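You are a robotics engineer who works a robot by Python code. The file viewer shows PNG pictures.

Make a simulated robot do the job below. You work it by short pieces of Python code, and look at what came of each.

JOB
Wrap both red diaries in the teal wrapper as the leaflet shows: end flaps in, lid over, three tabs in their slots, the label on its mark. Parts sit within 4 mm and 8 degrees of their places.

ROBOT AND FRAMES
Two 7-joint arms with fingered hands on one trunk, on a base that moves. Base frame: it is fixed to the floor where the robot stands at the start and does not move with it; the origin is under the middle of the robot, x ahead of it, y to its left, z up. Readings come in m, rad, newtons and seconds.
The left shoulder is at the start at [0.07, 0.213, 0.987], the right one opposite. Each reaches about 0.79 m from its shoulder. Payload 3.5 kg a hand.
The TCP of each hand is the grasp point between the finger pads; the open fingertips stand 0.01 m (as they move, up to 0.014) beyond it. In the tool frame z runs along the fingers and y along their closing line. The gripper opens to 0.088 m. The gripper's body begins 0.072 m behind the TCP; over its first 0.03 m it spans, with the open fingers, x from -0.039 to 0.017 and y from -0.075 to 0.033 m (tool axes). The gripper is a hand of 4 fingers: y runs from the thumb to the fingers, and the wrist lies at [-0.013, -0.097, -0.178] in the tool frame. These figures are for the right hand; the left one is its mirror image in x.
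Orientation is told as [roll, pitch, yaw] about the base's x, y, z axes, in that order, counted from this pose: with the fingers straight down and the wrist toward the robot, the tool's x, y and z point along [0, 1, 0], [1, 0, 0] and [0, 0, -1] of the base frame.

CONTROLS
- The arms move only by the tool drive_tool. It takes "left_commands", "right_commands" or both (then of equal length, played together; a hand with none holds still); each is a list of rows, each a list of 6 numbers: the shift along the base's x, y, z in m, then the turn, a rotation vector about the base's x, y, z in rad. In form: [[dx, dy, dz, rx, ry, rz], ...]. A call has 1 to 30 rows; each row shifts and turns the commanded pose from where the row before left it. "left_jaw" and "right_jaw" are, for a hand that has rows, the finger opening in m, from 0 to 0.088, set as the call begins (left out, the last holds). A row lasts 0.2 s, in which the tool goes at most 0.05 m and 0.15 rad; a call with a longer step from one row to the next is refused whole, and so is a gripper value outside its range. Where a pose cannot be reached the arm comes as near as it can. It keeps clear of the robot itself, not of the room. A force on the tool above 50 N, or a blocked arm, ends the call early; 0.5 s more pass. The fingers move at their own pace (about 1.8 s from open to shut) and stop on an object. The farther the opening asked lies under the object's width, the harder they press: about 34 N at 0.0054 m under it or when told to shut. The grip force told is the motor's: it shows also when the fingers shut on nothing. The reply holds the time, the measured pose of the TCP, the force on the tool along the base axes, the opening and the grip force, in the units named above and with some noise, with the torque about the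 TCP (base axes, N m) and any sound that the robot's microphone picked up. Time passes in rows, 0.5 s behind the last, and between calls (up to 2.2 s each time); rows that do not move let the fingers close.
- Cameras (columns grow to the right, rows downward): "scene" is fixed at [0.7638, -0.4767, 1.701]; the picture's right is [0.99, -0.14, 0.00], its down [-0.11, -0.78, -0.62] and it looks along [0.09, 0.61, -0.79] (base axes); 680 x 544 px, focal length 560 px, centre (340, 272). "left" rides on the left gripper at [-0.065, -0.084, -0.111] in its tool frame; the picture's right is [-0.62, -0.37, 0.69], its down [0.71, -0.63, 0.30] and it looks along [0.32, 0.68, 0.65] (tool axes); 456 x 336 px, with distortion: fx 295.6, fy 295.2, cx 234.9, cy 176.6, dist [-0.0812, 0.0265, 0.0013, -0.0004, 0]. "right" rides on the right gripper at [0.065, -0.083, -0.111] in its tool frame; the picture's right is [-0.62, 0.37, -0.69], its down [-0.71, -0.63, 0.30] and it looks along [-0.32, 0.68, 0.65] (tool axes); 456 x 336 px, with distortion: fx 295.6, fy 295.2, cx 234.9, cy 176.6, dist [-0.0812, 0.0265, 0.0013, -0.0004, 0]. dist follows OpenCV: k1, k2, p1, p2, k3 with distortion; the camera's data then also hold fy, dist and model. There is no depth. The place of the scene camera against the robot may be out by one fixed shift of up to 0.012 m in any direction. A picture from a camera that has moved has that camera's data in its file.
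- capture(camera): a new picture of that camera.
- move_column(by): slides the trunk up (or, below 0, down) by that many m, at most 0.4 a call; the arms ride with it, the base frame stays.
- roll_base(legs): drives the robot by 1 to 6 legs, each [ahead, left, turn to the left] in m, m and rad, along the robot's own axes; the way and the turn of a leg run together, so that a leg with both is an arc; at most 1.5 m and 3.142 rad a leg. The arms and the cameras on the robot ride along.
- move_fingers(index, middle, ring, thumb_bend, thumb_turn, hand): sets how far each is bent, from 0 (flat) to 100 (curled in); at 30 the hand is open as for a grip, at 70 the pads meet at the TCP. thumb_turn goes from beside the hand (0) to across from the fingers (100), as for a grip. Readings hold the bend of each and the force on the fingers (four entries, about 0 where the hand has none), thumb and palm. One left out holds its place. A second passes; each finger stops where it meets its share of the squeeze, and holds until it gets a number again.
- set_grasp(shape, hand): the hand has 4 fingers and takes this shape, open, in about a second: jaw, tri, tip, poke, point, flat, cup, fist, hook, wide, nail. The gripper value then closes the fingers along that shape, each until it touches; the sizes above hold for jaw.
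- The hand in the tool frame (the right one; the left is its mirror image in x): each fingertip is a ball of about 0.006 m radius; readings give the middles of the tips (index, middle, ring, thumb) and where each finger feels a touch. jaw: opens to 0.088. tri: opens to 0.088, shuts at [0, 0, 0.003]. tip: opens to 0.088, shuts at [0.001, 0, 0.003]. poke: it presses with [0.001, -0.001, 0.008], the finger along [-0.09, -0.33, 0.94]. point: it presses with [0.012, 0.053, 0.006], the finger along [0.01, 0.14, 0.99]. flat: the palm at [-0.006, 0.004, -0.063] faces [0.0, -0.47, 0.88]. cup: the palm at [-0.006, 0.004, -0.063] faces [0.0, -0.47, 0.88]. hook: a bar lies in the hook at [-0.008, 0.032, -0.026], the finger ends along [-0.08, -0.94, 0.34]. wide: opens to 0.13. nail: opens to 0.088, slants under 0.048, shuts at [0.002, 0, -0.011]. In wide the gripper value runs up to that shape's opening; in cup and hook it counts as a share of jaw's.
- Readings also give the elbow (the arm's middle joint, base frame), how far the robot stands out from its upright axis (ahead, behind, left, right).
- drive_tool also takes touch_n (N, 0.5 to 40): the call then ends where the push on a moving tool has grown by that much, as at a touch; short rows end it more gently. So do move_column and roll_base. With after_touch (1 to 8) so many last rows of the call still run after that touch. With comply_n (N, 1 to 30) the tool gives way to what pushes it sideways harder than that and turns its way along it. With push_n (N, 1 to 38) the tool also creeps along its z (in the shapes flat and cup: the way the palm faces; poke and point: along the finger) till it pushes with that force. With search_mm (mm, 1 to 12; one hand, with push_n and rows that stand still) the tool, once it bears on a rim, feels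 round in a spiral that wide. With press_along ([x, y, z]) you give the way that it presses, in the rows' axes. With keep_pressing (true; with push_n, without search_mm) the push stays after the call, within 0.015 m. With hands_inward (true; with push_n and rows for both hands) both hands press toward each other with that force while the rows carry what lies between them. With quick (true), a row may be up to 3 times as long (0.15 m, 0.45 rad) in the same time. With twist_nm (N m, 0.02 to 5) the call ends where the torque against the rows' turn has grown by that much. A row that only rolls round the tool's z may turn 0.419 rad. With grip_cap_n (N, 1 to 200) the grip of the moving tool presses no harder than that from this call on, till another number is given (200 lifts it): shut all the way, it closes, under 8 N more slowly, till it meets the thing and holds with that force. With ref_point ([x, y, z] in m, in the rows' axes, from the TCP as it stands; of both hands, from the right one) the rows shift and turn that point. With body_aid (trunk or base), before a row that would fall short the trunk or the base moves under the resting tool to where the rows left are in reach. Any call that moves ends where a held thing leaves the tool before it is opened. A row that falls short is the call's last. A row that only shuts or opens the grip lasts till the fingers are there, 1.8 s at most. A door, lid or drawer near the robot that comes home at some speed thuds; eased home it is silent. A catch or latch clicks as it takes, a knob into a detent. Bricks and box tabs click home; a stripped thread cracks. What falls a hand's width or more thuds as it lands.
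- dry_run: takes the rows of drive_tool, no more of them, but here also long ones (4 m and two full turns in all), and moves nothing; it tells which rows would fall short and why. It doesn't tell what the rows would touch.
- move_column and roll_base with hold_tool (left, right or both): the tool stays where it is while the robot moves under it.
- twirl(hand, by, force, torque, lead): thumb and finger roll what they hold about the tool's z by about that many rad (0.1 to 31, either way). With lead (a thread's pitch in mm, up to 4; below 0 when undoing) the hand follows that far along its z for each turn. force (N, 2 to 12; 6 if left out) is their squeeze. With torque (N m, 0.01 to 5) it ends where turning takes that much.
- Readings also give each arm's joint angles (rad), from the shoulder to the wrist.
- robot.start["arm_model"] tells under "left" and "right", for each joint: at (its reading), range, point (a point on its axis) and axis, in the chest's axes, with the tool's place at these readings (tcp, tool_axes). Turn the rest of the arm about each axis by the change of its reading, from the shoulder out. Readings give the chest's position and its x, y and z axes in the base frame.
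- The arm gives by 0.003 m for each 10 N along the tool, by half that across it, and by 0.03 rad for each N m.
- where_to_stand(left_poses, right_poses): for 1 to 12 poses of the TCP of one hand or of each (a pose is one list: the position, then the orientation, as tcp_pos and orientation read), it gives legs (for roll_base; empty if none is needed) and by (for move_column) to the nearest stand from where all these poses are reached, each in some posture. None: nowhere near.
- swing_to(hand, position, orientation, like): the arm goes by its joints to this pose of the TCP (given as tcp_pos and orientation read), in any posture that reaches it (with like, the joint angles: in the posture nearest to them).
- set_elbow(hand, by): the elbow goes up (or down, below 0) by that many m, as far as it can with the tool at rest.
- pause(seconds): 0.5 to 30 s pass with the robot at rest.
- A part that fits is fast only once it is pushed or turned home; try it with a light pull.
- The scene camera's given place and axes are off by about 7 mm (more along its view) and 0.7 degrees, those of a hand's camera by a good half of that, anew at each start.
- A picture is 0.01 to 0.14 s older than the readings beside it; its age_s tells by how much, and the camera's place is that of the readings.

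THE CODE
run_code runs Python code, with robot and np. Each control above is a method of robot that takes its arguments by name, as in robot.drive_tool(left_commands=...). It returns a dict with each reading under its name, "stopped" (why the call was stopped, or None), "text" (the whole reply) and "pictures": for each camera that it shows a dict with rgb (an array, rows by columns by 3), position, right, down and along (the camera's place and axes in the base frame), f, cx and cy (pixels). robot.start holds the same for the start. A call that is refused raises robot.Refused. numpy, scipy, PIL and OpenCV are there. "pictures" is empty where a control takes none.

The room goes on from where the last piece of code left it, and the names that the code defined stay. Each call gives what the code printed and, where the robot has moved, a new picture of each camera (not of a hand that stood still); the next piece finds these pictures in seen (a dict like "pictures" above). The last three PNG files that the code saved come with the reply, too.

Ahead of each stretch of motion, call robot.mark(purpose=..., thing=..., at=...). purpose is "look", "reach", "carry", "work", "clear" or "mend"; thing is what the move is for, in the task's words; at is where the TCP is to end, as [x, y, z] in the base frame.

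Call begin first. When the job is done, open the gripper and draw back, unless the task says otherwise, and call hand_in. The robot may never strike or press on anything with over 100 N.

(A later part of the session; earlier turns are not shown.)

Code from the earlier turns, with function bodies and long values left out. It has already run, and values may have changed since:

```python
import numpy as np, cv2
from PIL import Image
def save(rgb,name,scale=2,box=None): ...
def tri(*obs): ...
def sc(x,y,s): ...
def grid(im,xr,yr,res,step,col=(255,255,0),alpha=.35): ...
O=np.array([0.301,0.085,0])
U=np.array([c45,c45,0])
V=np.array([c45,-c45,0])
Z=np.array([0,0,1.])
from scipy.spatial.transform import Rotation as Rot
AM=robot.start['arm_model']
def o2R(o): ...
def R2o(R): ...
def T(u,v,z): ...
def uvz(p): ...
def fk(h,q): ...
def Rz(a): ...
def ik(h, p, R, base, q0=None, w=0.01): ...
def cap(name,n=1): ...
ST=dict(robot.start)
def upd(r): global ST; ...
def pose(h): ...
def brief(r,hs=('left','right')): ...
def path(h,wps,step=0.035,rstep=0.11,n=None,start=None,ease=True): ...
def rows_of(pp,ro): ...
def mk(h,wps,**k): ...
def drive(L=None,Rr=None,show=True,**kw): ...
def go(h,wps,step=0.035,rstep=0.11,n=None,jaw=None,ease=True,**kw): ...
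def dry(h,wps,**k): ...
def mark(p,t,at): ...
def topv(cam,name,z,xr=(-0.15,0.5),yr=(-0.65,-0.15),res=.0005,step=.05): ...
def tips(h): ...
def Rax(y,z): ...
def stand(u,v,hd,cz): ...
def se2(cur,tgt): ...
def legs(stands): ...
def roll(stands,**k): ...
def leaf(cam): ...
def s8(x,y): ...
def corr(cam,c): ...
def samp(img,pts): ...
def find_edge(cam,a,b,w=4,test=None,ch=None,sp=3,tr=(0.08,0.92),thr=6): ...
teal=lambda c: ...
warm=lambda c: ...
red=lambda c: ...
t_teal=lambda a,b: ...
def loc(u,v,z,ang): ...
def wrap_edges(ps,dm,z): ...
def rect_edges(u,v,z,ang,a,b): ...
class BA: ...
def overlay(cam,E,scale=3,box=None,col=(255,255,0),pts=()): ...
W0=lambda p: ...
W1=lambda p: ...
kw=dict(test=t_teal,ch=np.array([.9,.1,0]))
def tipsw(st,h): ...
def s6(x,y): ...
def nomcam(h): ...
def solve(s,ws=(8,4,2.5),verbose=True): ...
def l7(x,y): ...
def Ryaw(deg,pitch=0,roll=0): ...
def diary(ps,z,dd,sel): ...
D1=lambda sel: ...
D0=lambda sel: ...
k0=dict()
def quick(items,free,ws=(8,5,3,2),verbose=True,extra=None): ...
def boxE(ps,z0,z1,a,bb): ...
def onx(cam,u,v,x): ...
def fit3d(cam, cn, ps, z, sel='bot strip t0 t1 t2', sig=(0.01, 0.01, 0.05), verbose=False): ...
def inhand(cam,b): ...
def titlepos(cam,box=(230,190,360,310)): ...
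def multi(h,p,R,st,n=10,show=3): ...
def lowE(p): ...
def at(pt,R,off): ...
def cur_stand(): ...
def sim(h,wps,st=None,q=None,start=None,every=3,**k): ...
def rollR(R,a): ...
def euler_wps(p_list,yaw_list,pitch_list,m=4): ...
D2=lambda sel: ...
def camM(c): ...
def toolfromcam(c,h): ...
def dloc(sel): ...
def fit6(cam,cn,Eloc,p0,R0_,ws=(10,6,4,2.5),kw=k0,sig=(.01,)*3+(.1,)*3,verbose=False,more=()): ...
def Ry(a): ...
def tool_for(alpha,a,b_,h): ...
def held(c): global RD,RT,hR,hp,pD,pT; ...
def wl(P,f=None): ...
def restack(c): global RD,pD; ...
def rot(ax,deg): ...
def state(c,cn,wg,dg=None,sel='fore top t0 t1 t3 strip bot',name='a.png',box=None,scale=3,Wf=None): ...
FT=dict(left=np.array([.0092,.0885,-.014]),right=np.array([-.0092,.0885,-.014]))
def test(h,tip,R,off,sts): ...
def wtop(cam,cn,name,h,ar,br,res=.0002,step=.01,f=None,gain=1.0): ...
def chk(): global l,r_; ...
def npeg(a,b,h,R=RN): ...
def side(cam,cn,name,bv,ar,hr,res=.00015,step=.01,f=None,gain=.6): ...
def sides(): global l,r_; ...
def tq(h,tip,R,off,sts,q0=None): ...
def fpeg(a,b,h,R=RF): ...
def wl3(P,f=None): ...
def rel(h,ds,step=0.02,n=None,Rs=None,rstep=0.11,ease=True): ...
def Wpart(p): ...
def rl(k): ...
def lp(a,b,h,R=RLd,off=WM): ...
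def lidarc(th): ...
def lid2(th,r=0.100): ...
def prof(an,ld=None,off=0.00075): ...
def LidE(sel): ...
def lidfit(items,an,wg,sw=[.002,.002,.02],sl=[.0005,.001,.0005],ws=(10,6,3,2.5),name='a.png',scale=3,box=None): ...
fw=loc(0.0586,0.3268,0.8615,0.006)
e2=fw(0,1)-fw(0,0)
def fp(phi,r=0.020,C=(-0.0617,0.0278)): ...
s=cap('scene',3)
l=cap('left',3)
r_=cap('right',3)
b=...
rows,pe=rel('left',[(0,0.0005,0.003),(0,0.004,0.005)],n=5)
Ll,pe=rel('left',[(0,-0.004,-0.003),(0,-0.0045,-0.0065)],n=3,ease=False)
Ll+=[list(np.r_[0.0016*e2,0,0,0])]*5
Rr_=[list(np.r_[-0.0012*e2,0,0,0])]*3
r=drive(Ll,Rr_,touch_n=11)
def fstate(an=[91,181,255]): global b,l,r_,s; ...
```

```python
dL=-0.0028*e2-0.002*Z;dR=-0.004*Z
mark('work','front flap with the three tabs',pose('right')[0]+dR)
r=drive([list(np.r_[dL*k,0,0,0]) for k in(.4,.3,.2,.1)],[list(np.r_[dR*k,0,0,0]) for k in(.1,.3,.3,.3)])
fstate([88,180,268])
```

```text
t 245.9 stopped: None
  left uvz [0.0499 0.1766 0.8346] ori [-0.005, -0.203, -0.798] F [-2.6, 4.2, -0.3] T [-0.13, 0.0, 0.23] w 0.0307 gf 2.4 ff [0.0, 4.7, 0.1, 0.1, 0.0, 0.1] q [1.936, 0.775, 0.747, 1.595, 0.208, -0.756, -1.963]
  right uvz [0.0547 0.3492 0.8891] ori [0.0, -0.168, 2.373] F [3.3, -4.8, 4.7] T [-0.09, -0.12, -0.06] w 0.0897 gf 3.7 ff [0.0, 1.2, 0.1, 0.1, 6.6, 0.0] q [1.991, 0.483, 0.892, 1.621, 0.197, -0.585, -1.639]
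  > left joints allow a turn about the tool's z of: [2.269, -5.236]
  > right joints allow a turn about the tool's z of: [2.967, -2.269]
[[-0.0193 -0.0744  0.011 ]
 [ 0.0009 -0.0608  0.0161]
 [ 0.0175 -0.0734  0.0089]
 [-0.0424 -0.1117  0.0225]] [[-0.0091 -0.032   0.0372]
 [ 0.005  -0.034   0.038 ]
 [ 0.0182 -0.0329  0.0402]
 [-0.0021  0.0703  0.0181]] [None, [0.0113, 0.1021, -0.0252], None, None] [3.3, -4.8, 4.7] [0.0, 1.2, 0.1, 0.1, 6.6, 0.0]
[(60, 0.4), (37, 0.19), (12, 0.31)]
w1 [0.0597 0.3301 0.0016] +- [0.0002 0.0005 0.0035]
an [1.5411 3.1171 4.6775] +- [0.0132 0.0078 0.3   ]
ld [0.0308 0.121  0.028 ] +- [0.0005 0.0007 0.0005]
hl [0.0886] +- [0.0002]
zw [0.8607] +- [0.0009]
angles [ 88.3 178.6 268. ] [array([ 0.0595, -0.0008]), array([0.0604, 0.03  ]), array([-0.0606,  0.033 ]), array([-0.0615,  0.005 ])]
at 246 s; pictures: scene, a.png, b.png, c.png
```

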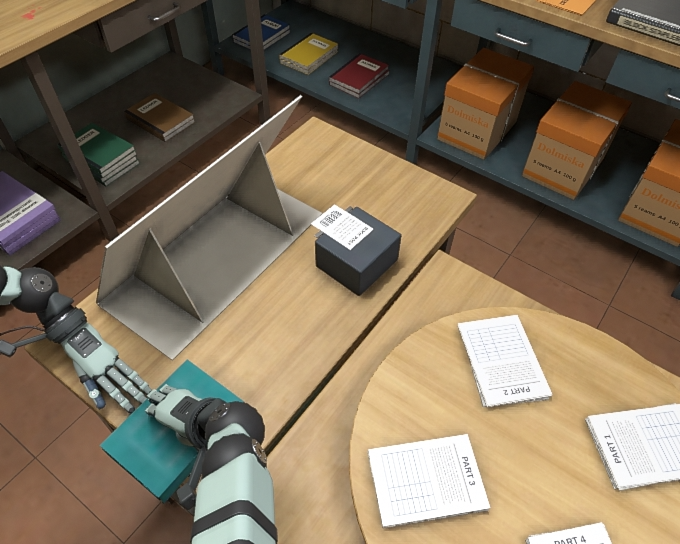

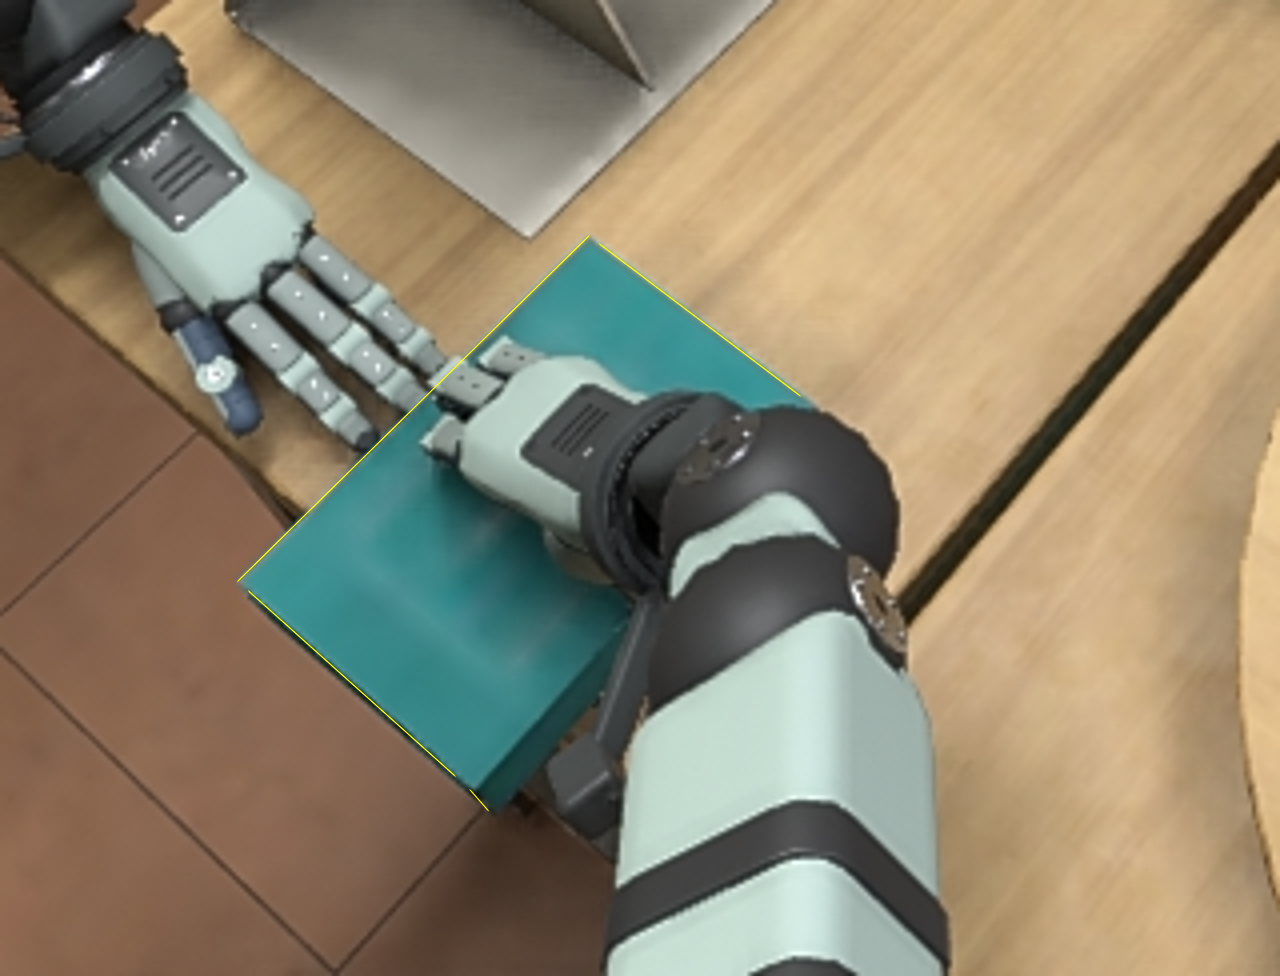

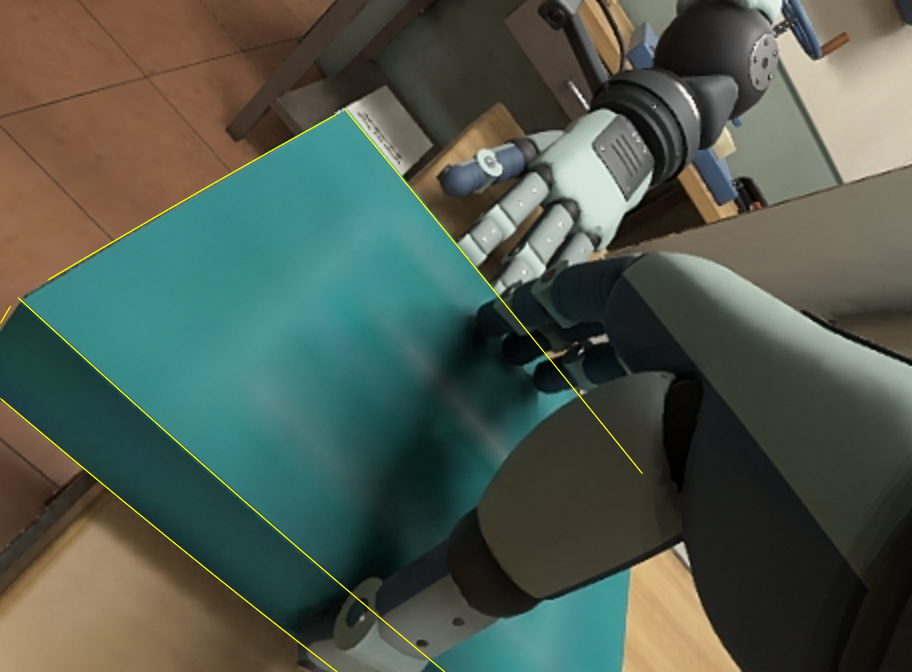

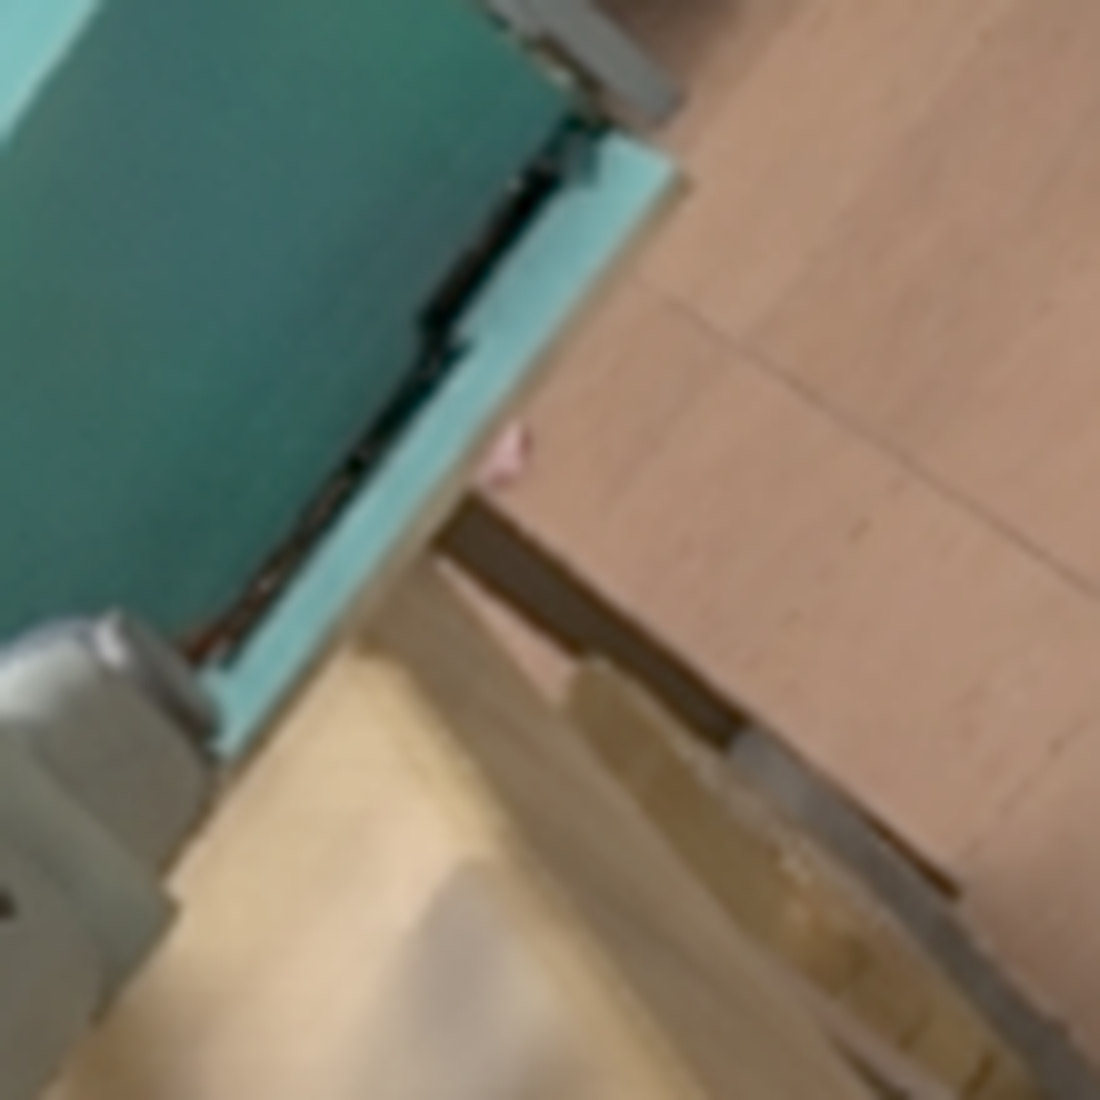

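```python
dL=-0.002*Z-0.0005*e2;dR=-0.005*Z
mark('work','three tabs into their slots',pose('right')[0]+dR)
r=drive([list(np.r_[dL*k,0,0,0]) for k in(.25,.25,.25,.25)],[list(np.r_[dR*k,0,0,0]) for k in(.25,.25,.25,.25)])
print([l_ for l_ in r['text'].split('\n') if 'sound' in l_.lower() or 'click' in l_.lower()])
fstate([88,180,268])
```

```text
t 247.2 stopped: None
  left uvz [0.0497 0.1777 0.8335] ori [-0.001, -0.206, -0.805] F [1.3, 0.7, 1.1] T [-0.12, -0.11, 0.09] w 0.0307 gf 1.2 ff [0.1, 1.8, 0.0, 0.1, 0.1, 0.0] q [1.93, 0.77, 0.747, 1.588, 0.201, -0.759, -1.969]
  right uvz [0.0556 0.3479 0.8858] ori [-0.004, -0.173, 2.376] F [3.5, -3.2, 6.3] T [0.04, 0.03, -0.02] w 0.0883 gf 4.5 ff [0.6, 3.2, 0.1, 0.0, 4.8, 0.1] q [1.983, 0.482, 0.888, 1.62, 0.187, -0.578, -1.644]
  > left joints allow a turn about the tool's z of: [2.269, -5.236]
  > right joints allow a turn about the tool's z of: [2.967, -2.269]
[]
[[-0.02   -0.0734  0.0101]
 [ 0.0036 -0.0658  0.006 ]
 [ 0.0168 -0.0722  0.0081]
 [-0.0429 -0.1109  0.0214]] [[-0.0088 -0.0336  0.0347]
 [ 0.0049 -0.0367  0.0361]
 [ 0.0189 -0.0341  0.0372]
 [-0.0003  0.0673  0.0141]] [None, [0.0139, 0.0868, -0.0128], None, None] [3.5, -3.2, 6.3] [0.6, 3.2, 0.1, 0.0, 4.8, 0.1]
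[(62, 0.31), (36, 0.28), (12, 0.42)]
w1 [0.0593 0.3278 0.0052] +- [0.0002 0.0005 0.0032]
an [1.5298 3.1321 4.6775] +- [0.0144 0.0075 0.3   ]
ld [0.031  0.1209 0.028 ] +- [0.0005 0.0007 0.0005]
hl [0.089] +- [0.0002]
zw [0.8615] +- [0.0008]
angles [ 87.7 179.5 268. ] [array([ 0.0595, -0.0008]), array([0.0608, 0.0302]), array([-0.0601,  0.0314]), array([-0.0611,  0.0034])]
at 247 s; pictures: scene, right, a.png, b.png, c.png
```

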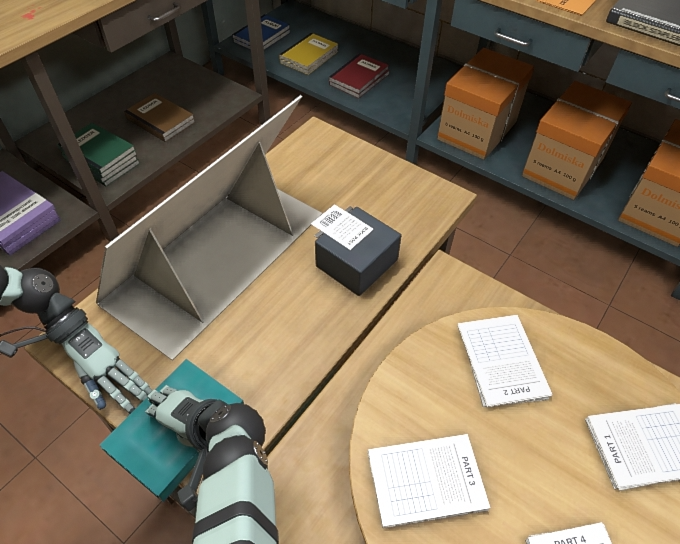

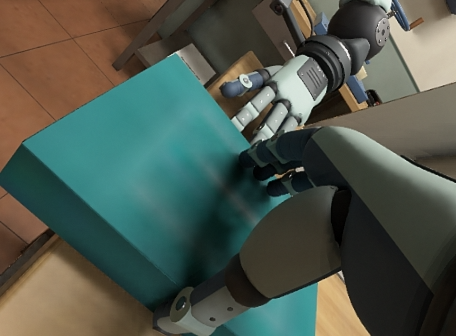

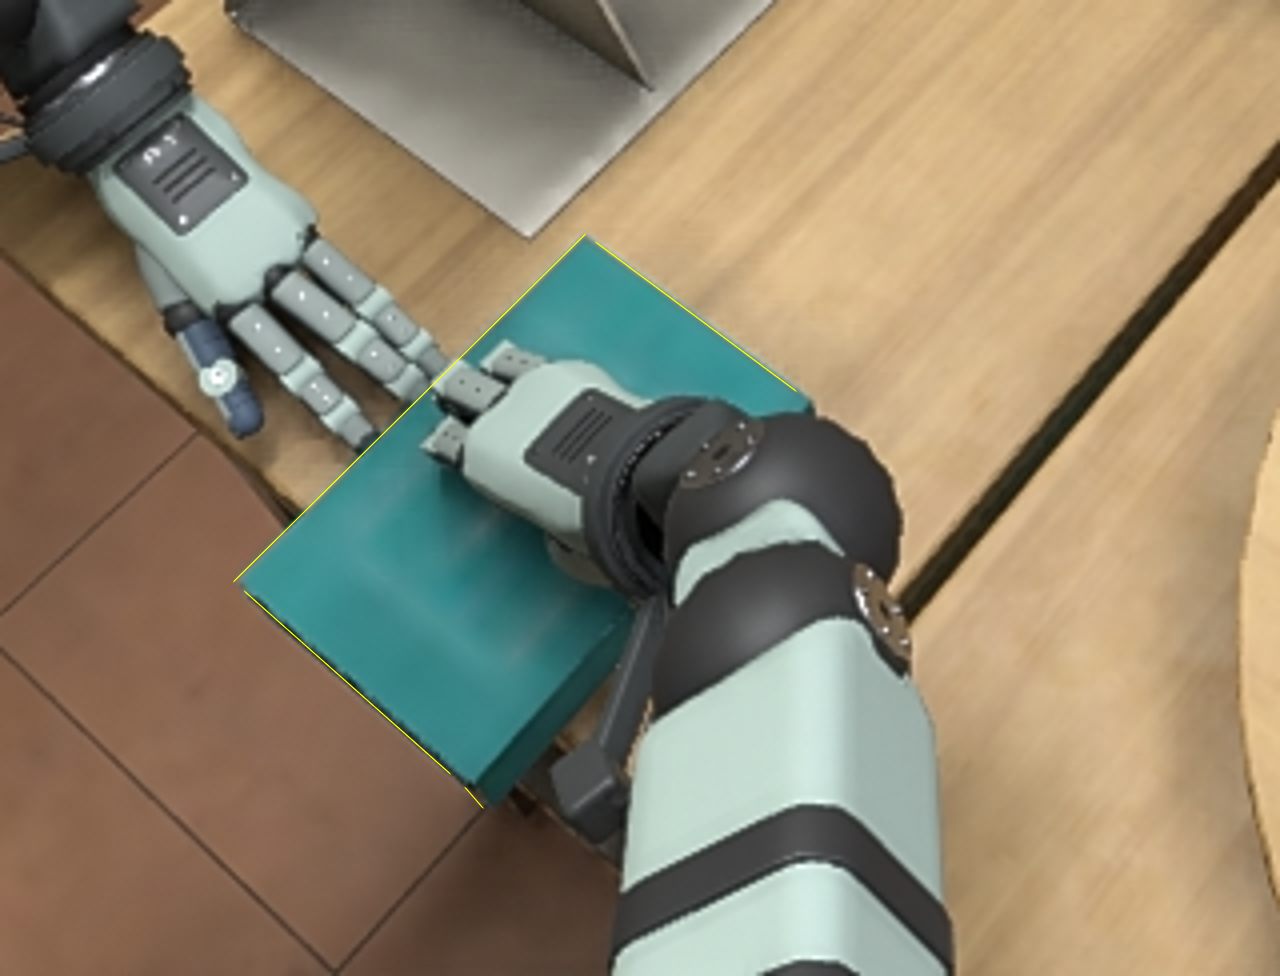

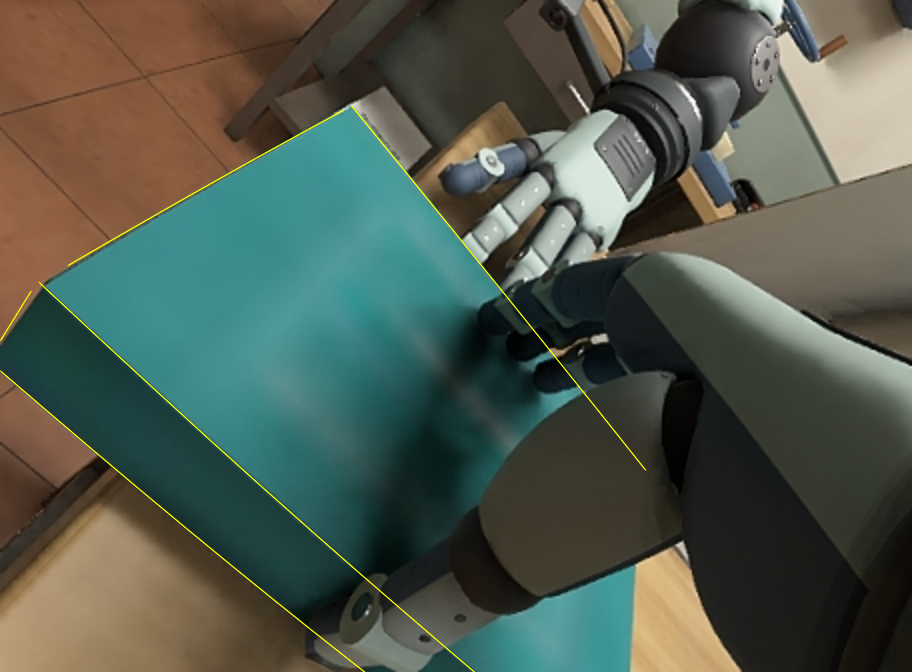

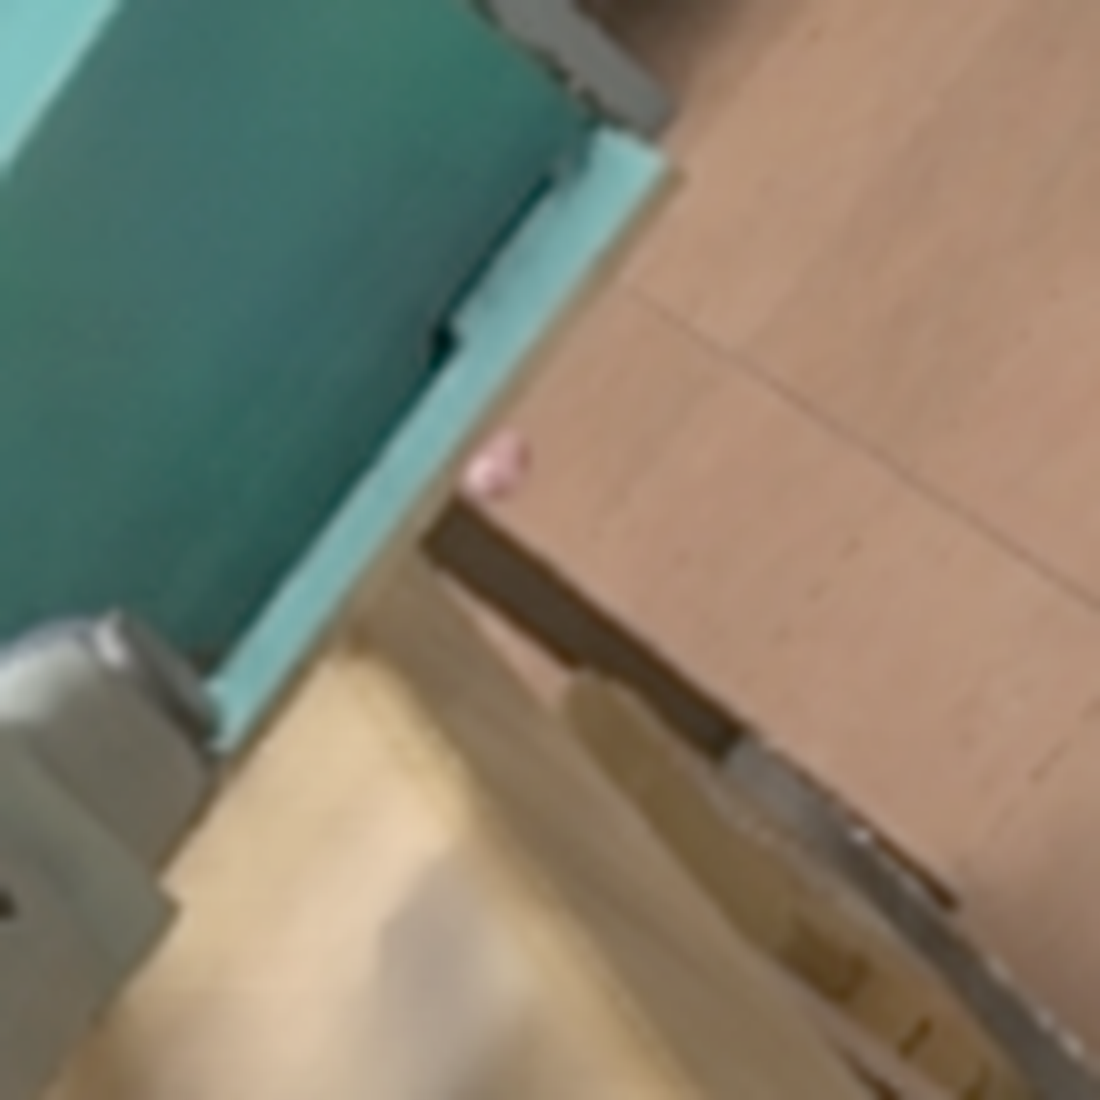

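```python
mark('work','three tabs into their slots',pose('right')[0]-0.006*Z)
r=drive(None,[[0,0,-.0012,0,0,0]]*5,touch_n=16)
print(r['text'])
fstate([88,180,268])
```

```text
t 248.7 stopped: None
  right uvz [0.0543 0.3479 0.8828] ori [-0.008, -0.188, 2.378] F [4.3, -5.9, 12.3] T [0.34, 0.29, 0.03] w 0.0876 gf 7.2 ff [1.5, 8.4, 0.1, 0.1, 4.6, 0.0] q [1.969, 0.489, 0.887, 1.616, 0.173, -0.578, -1.655]
  > right joints allow a turn about the tool's z of: [2.967, -2.269]
  > heard: click, click, click
t: 248.7
left_tcp_pos: [0.4586, -0.0034, 0.8323]
left_orientation: [-0.002, -0.206, -0.802]
left_contact_force: [-5.1, 4.5, 1.6]
left_wrist_torque: [-0.21, -0.15, 0.13]
left_width: 0.0307
left_gripper_force: 3.6
left_shape: fingers
left_bend: [0.0, 0.0, 0.0, 70.0, 0.0]
left_finger forces: [0.0, 7.8, 0.0, 0.0, 0.1, 0.0]
left_fingertips: [[-0.0101, 0.0822, -0.0217], [0.0139, 0.089, -0.0155], [0.0267, 0.0821, -0.0198], [-0.034, 0.0484, -0.0403]]
left_touch: [-, [0.0168, 0.0959, -0.016], -, -]
left_joint angles: [1.929, 0.773, 0.744, 1.585, 0.201, -0.764, -1.972]
left_elbow: [0.1397, 0.0279, 1.1467]
right_tcp_pos: [0.5854, -0.1226, 0.8828]
right_orientation: [-0.008, -0.188, 2.378]
right_contact_force: [4.3, -5.9, 12.3]
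right_wrist_torque: [0.34, 0.29, 0.03]
right_width: 0.0876
right_gripper_force: 7.2
right_shape: fingers
right_bend: [26.0, 24.0, 26.0, 34.0, 99.0]
right_finger forces: [1.5, 8.4, 0.1, 0.1, 4.6, 0.0]
right_fingertips: [[0.0042, 0.0556, -0.0022], [-0.0094, 0.0595, -0.0025], [-0.0228, 0.0563, -0.0032], [-0.0015, -0.0455, 0.002]]
right_touch: [[0.0055, 0.0546, 0.0034], [-0.0082, 0.062, 0.0039], -, [-0.0023, -0.0408, 0.0025]]
right_joint angles: [1.969, 0.489, 0.887, 1.616, 0.173, -0.578, -1.655]
right_elbow: [0.689, -0.4667, 1.1785]
right joints allow a turn about the tool's z of: [2.967, -2.269]
trunk travel left (down, up): [-0.651, 0.189]
robot x, y, heading: [0.2218, -0.466, 0.786]
stands out: [0.557, 0.265, 0.483, 0.408]
chest position: [0.2251, -0.4627, 1.088]
chest axes: [[0.7048, 0.7094, -0.0016], [-0.7094, 0.7048, -0.0002], [0.001, 0.0013, 1.0]]
heard: click, click, click
[[-0.0205 -0.0771  0.0089]
 [ 0.0033 -0.0687  0.0041]
 [ 0.0163 -0.076   0.0069]
 [-0.0435 -0.1146  0.0202]] [[-0.0095 -0.0331  0.0338]
 [ 0.004  -0.037   0.0349]
 [ 0.0175 -0.034   0.0351]
 [-0.0022  0.0654  0.0108]] [None, [0.0168, 0.0959, -0.016], None, None] [4.3, -5.9, 12.3] [1.5, 8.4, 0.1, 0.1, 4.6, 0.0]
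[(61, 0.3), (31, 0.29), (13, 0.32)]
w1 [0.0577 0.3272 0.0297] +- [0.0002 0.003  0.0032]
an [1.5771 3.1429 4.6775] +- [0.0986 0.0074 0.3   ]
ld [0.0309 0.1214 0.028 ] +- [0.0005 0.0007 0.0005]
hl [0.0891] +- [0.0002]
zw [0.8612] +- [0.0008]
angles [ 90.4 180.1 268. ] [array([ 0.0595, -0.0008]), array([0.0593, 0.0302]), array([-0.062,  0.03 ]), array([-0.063,  0.002])]
at 249 s; pictures: scene, a.png, b.png, c.png
```

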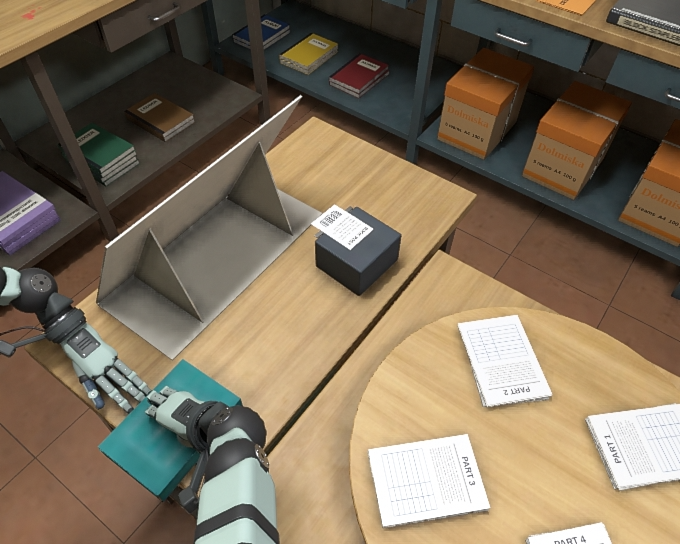

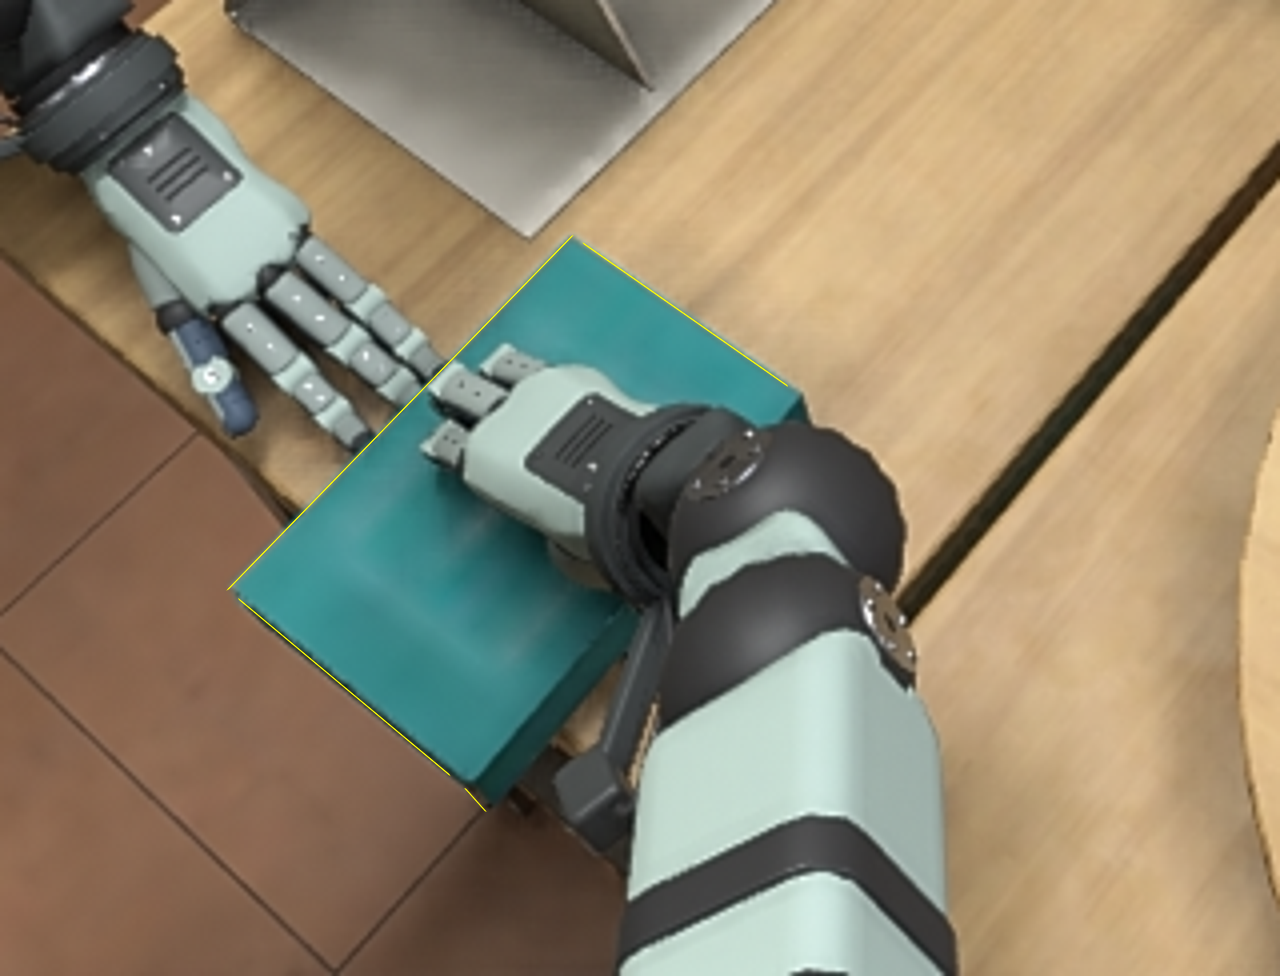

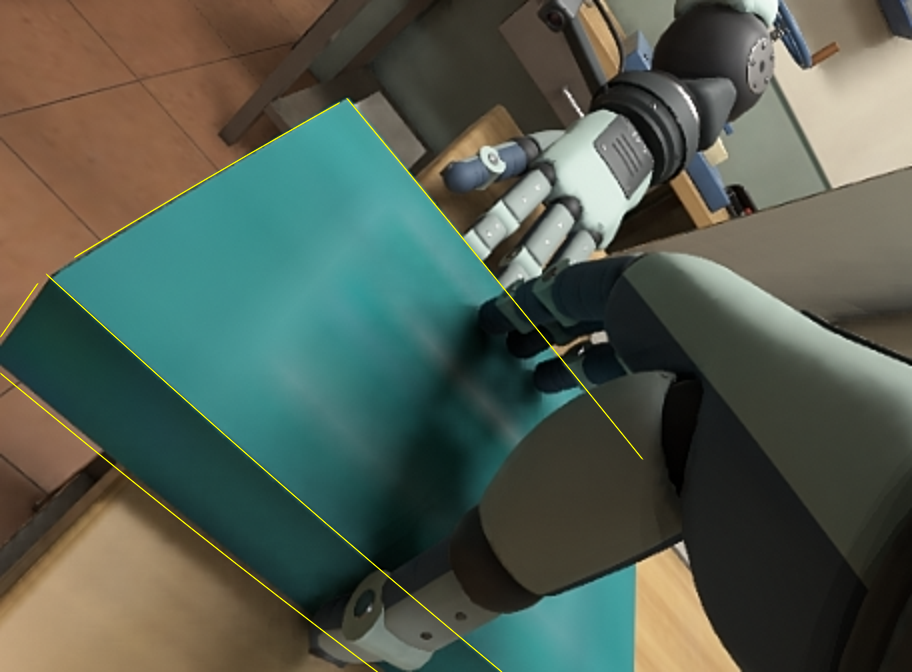

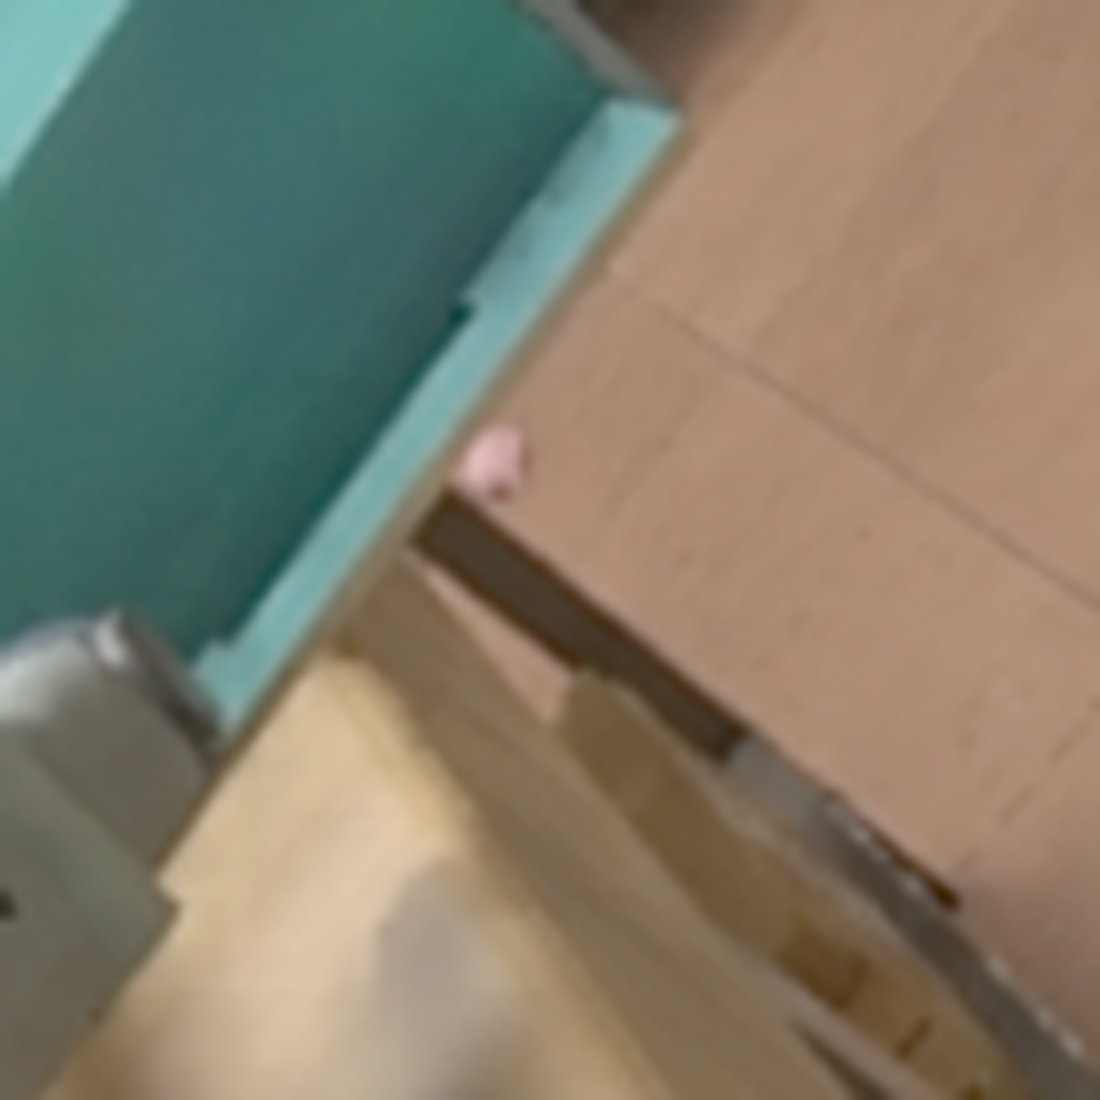

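```python
save(s['rgb'],'a.png',10,(295,190,415,305))
def Rpick(yawdeg): 
    t=np.radians(yawdeg);return Rax(-Z,np.cos(t)*U+np.sin(t)*V)
Rp=Rpick(9);pp=T(0.484,0.2815,0.935)
def Rplace(tilt,yawdeg=9-4):
    t=np.radians(yawdeg);zh=-np.cos(t)*V+np.sin(t)*U;k=np.radians(tilt)
    Rh=Rax(-Z,zh);return Rot.from_rotvec(-U*k*0+np.cross(zh,-Z)*k).as_matrix()@Rh
Rq=Rplace(22);print(uvz(O+Rq[:,2]),uvz(O+Rq[:,0]));pq=T(0.058-0.037,0.327+0.021,0.893+0.021)
rng=np.random.default_rng(0)
def sols(h,p,R,st,N=14):
    rg=np.array(AM[h]['range']);out=[]
    for i in range(N):
        q0=np.array([2.0,0.5,0.8,1.4,0.2,-0.5,rng.uniform(-3,3)])+rng.normal(0,.4,7)*[1,1,1,1,1,2,0]
        q,e,er,pts=ik(h,p,R,st,q0,w=0.002)
        if e<.002 and er<.02: out.append((min((q-rg[:,0]).min(),(rg[:,1]-q).min()),q,pts))
    out.sort(key=lambda x:-x[0]);return out
for st in [(-0.35,0.334,70,1.085),(-0.32,0.334,70,1.085),(-0.29,0.25,45,1.085),(-0.33,0.28,60,1.085)]:
    print(st)
    for nm,p,R in(('pick',pp,Rp),('place',pq,Rq)):
        o=sols('right',p,R,stand(*st))
        for m_,q,pts in o[:3]: print('  ',nm,round(m_,2),q.round(2),'j6',uvz(pts[5]).round(2),'j5',uvz(pts[4]).round(2),'elb',uvz(pts[3]).round(2))
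```

```text
[ 0.0808 -0.9237 -0.3746] [0.9962 0.0872 0.    ]
(-0.35, 0.334, 70, 1.085)
   pick 0.48 [1.44 0.23 2.   0.51 0.63 0.93 1.75] j6 [0.31 0.24 1.03] j5 [0.27 0.29 1.07] elb [0.08 0.41 1.06]
   pick 0.41 [1.49 0.2  1.88 0.45 0.7  0.84 1.86] j6 [0.31 0.24 1.03] j5 [0.27 0.29 1.07] elb [0.08 0.4  1.07]
   pick 0.26 [ 1.77 -0.14 -0.18  0.63  0.42 -0.39 -2.68] j6 [0.31 0.24 1.03] j5 [0.24 0.24 1.05] elb [0.05 0.34 1.12]
(-0.32, 0.334, 70, 1.085)
   pick 0.47 [1.64 0.24 1.38 0.69 1.   0.61 2.49] j6 [0.31 0.24 1.03] j5 [0.28 0.26 1.09] elb [0.12 0.41 1.1 ]
   pick 0.4 [1.69 0.21 1.21 0.69 1.   0.49 2.6 ] j6 [0.31 0.24 1.03] j5 [0.27 0.25 1.09] elb [0.11 0.41 1.11]
   pick 0.32 [1.72 0.19 1.1  0.69 0.99 0.41 2.68] j6 [0.31 0.24 1.03] j5 [0.27 0.25 1.09] elb [0.11 0.4  1.12]
(-0.29, 0.25, 45, 1.085)
   pick 0.24 [ 1.4  -0.16  2.08  0.48  0.47  0.92  1.48] j6 [0.31 0.24 1.03] j5 [0.26 0.29 1.05] elb [0.06 0.39 1.05]
   pick 0.24 [ 1.4  -0.16  2.07  0.48  0.47  0.91  1.49] j6 [0.31 0.24 1.03] j5 [0.26 0.29 1.05] elb [0.06 0.39 1.05]
   pick 0.17 [ 1.5  -0.23  1.87  0.31  0.62  0.74  1.72] j6 [0.31 0.24 1.03] j5 [0.26 0.28 1.07] elb [0.06 0.37 1.07]
(-0.33, 0.28, 60, 1.085)
   pick 0.44 [1.51 0.09 1.77 0.47 0.75 0.75 1.94] j6 [0.31 0.24 1.03] j5 [0.27 0.28 1.08] elb [0.08 0.39 1.07]
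   pick 0.43 [1.52 0.09 1.75 0.46 0.76 0.73 1.96] j6 [0.31 0.24 1.03] j5 [0.27 0.28 1.08] elb [0.08 0.39 1.08]
   pick 0.26 [ 1.6  -0.03  1.33  0.3   0.85  0.4   2.26] j6 [0.31 0.24 1.03] j5 [0.27 0.26 1.09] elb [0.06 0.36 1.09]
at 249 s; pictures: a.png
```

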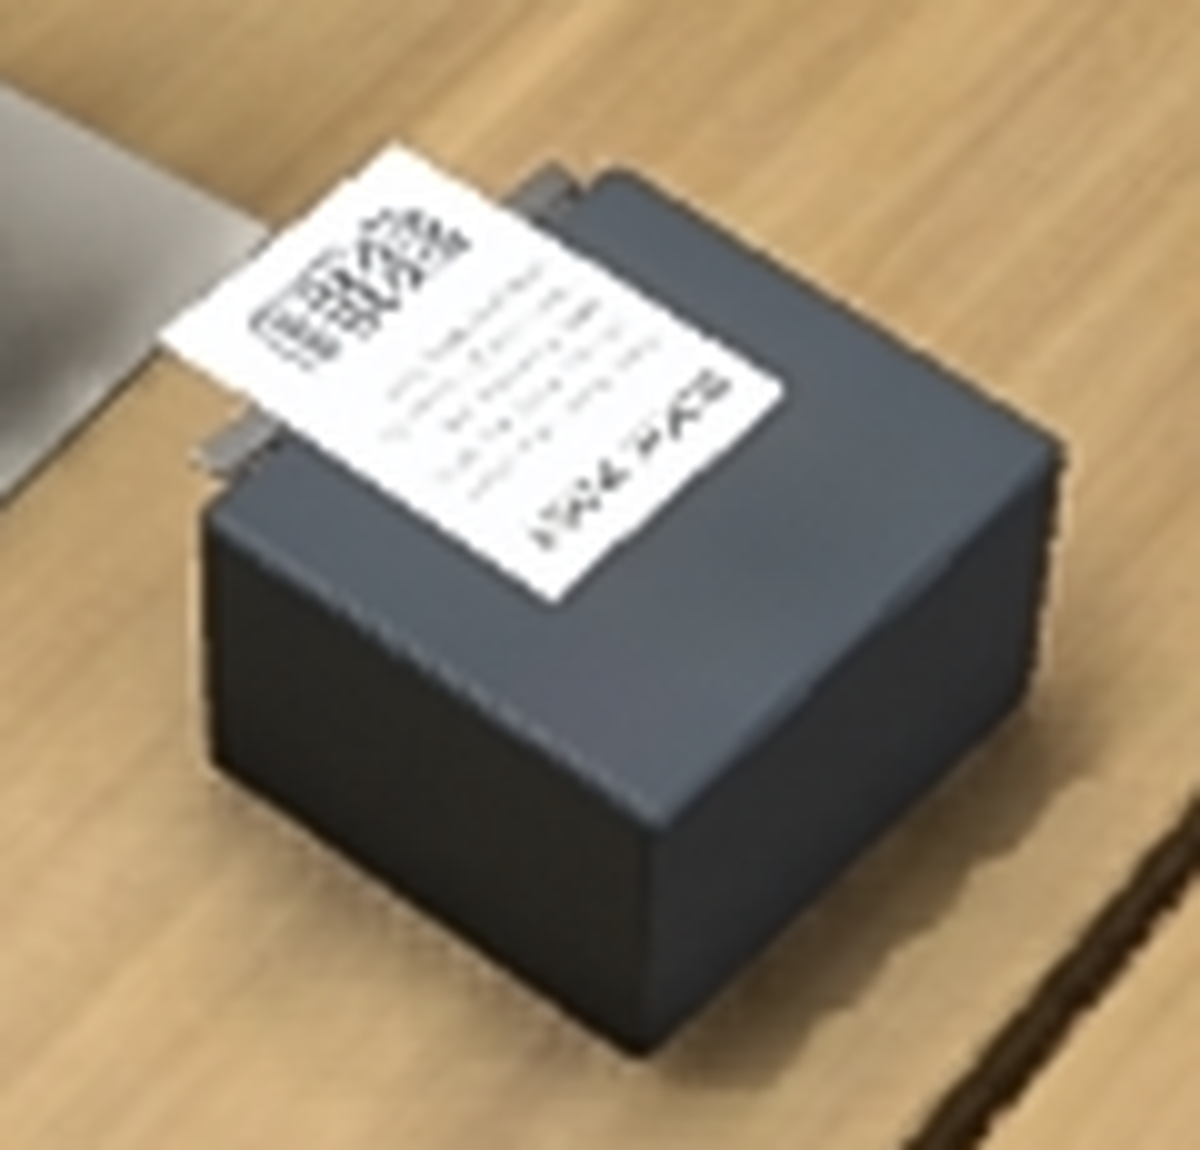

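```python
def marg(h,q):
    rg=np.array(AM[h]['range']);return min((q-rg[:,0]).min(),(rg[:,1]-q).min())
def best(h,p,R,st,seeds):
    o=[]
    for q0 in seeds:
        q,e,er,pts=ik(h,p,R,st,np.array(q0),w=0.003)
        if e<.002 and er<.02:o.append((marg(h,q),q,pts))
    return max(o,key=lambda x:x[0]) if o else (-1,np.zeros(7),np.zeros((7,3)))
pL_=at(fw(0,-0.027,0.037),Ryaw(-46,-0.1),FT['left'])
res=[]
for ub,vb,hd,cz in [(-0.4456,0.334,45,1.085),(-0.30,0.12,60,1.085),(-0.30,0.15,60,1.085),(-0.30,0.2,60,1.2),(-0.29,0.08,45,1.085),(-0.29,0.15,45,1.085),(-0.33,0.15,70,1.085),(-0.33,0.22,70,1.2),(-0.30,0.1,55,1.15),(-0.30,0.2,55,1.085)]:
    st=stand(ub,vb,hd,cz)
    a=best('right',pp,Rp,st,[[1.6,.3,1.4,.8,.9,.6,2.4],[1.5,.3,1.9,.7,.6,.9,1.8]])
    c=best('right',pq,Rq,st,[[2.0,.7,.9,1.9,.3,-.3,1.5],[1.8,1.2,.9,2.1,.3,-.5,1.],[2.2,1.,.5,2.1,0,-.5,1.3]])
    d=best('left',pL_,Ryaw(-46,-0.1),st,[ST['left_joint angles'],[2.2,.4,.8,1.8,.4,-.5,-1.5]])
    print((ub,vb,hd,cz))
    for nm,x in(('pick',a),('place',c),('left',d)): print('    ',nm,'%.2f'%x[0],x[1].round(2),'j5',uvz(x[2][4]).round(2),'elb',uvz(x[2][3]).round(2))
```

```text
(-0.4456, 0.334, 45, 1.085)
     pick -1.00 [0. 0. 0. 0. 0. 0. 0.] j5 [-0.27 -0.15  0.  ] elb [-0.27 -0.15  0.  ]
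     place 0.61 [ 2.05  0.59  1.05  1.91  0.65 -0.37  1.54] j5 [-0.03  0.51  1.13] elb [-0.14  0.69  1.19]
     left 0.89 [ 2.05  0.66  0.79  1.62  0.31 -0.71 -1.85] j5 [0.02 0.07 1.09] elb [-0.15 -0.04  1.18]
(-0.3, 0.12, 60, 1.085)
     pick 0.58 [1.68 0.68 1.38 1.22 0.89 0.61 2.37] j5 [0.28 0.27 1.09] elb [0.1  0.4  1.11]
     place 0.03 [ 1.71  2.05  1.76  2.48  1.39 -0.58  0.92] j5 [-0.03  0.48  1.13] elb [-0.21  0.6   1.08]
     left 0.39 [ 1.95 -0.01  1.16  1.8   0.32 -0.24 -1.41] j5 [0.05 0.05 1.09] elb [-0.01 -0.15  1.18]
(-0.3, 0.15, 60, 1.085)
     pick 0.54 [1.67 0.6  1.39 1.18 0.92 0.63 2.41] j5 [0.28 0.27 1.09] elb [0.11 0.41 1.11]
     place -1.00 [0. 0. 0. 0. 0. 0. 0.] j5 [-0.27 -0.15  0.  ] elb [-0.27 -0.15  0.  ]
     left 0.48 [ 1.96  0.07  1.13  1.86  0.3  -0.25 -1.45] j5 [0.05 0.05 1.09] elb [-0.02 -0.14  1.19]
(-0.3, 0.2, 60, 1.2)
     pick 0.76 [1.21 0.46 1.8  0.99 0.53 0.88 1.91] j5 [0.28 0.29 1.07] elb [0.1  0.42 1.11]
     place -1.00 [0. 0. 0. 0. 0. 0. 0.] j5 [-0.27 -0.15  0.  ] elb [-0.27 -0.15  0.  ]
     left 0.55 [ 1.71  0.15  0.95  1.82  0.22 -0.15 -1.74] j5 [0.06 0.05 1.1 ] elb [-0.01 -0.12  1.22]
(-0.29, 0.08, 45, 1.085)
     pick 0.69 [1.65 0.32 1.37 0.92 0.77 0.46 2.22] j5 [0.27 0.26 1.09] elb [0.07 0.36 1.1 ]
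     place 0.05 [ 2.06  1.67  1.35  2.29  1.42 -0.54  0.84] j5 [-0.03  0.48  1.14] elb [-0.22  0.59  1.08]
     left 0.54 [ 1.98  0.15  1.12  1.97  0.34 -0.04 -1.27] j5 [0.06 0.05 1.1 ] elb [ 0.05 -0.15  1.19]
(-0.29, 0.15, 45, 1.085)
     pick 0.58 [1.42 0.17 1.93 0.81 0.74 0.82 1.78] j5 [0.27 0.29 1.07] elb [0.07 0.39 1.05]
     place 0.04 [ 2.17  1.53  1.21  2.47  1.2  -0.45  1.18] j5 [-0.03  0.5   1.13] elb [-0.18  0.66  1.1 ]
     left 0.37 [ 2.03  0.37  1.03  2.14  0.3  -0.06 -1.37] j5 [0.06 0.05 1.1 ] elb [ 0.04 -0.15  1.2 ]
(-0.33, 0.15, 70, 1.085)
     pick 0.57 [1.69 0.84 1.37 1.22 0.9  0.63 2.37] j5 [0.28 0.27 1.09] elb [0.1  0.4  1.11]
     place 0.02 [ 1.77  2.2   1.76  2.49  1.45 -0.58  0.94] j5 [-0.03  0.49  1.13] elb [-0.2   0.61  1.06]
     left 0.24 [ 1.92 -0.16  1.16  1.55  0.3  -0.46 -1.54] j5 [0.03 0.05 1.09] elb [-0.08 -0.12  1.17]
(-0.33, 0.22, 70, 1.2)
     pick 0.73 [1.19 0.64 1.84 1.   0.55 0.87 1.95] j5 [0.28 0.29 1.08] elb [0.1  0.42 1.11]
     place 0.02 [ 2.34  2.23  0.85  2.49  1.45 -0.02  0.93] j5 [-0.    0.51  1.13] elb [-0.17  0.65  1.07]
     left 0.35 [ 1.68 -0.05  0.96  1.53  0.23 -0.39 -1.8 ] j5 [0.04 0.06 1.1 ] elb [-0.08 -0.09  1.22]
(-0.3, 0.1, 55, 1.15)
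     pick 0.71 [1.56 0.55 1.29 1.08 0.67 0.57 2.3 ] j5 [0.27 0.26 1.09] elb [0.09 0.38 1.14]
     place 0.16 [ 1.77  1.93  1.38  2.35  1.26 -0.36  0.74] j5 [-0.02  0.49  1.14] elb [-0.22  0.59  1.13]
     left 0.39 [ 1.79 -0.01  1.08  1.77  0.29 -0.09 -1.49] j5 [0.06 0.05 1.1 ] elb [ 0.02 -0.14  1.2 ]
(-0.3, 0.2, 55, 1.085)
     pick 0.59 [1.39 0.33 1.97 0.94 0.83 0.94 1.91] j5 [0.28 0.29 1.07] elb [0.1  0.42 1.04]
     place -1.00 [0. 0. 0. 0. 0. 0. 0.] j5 [-0.27 -0.15  0.  ] elb [-0.27 -0.15  0.  ]
     left 0.48 [ 2.01  0.32  1.04  2.03  0.28 -0.23 -1.5 ] j5 [0.05 0.05 1.09] elb [-0.02 -0.14  1.2 ]
at 249 s; pictures: none, as the robot has not moved
```

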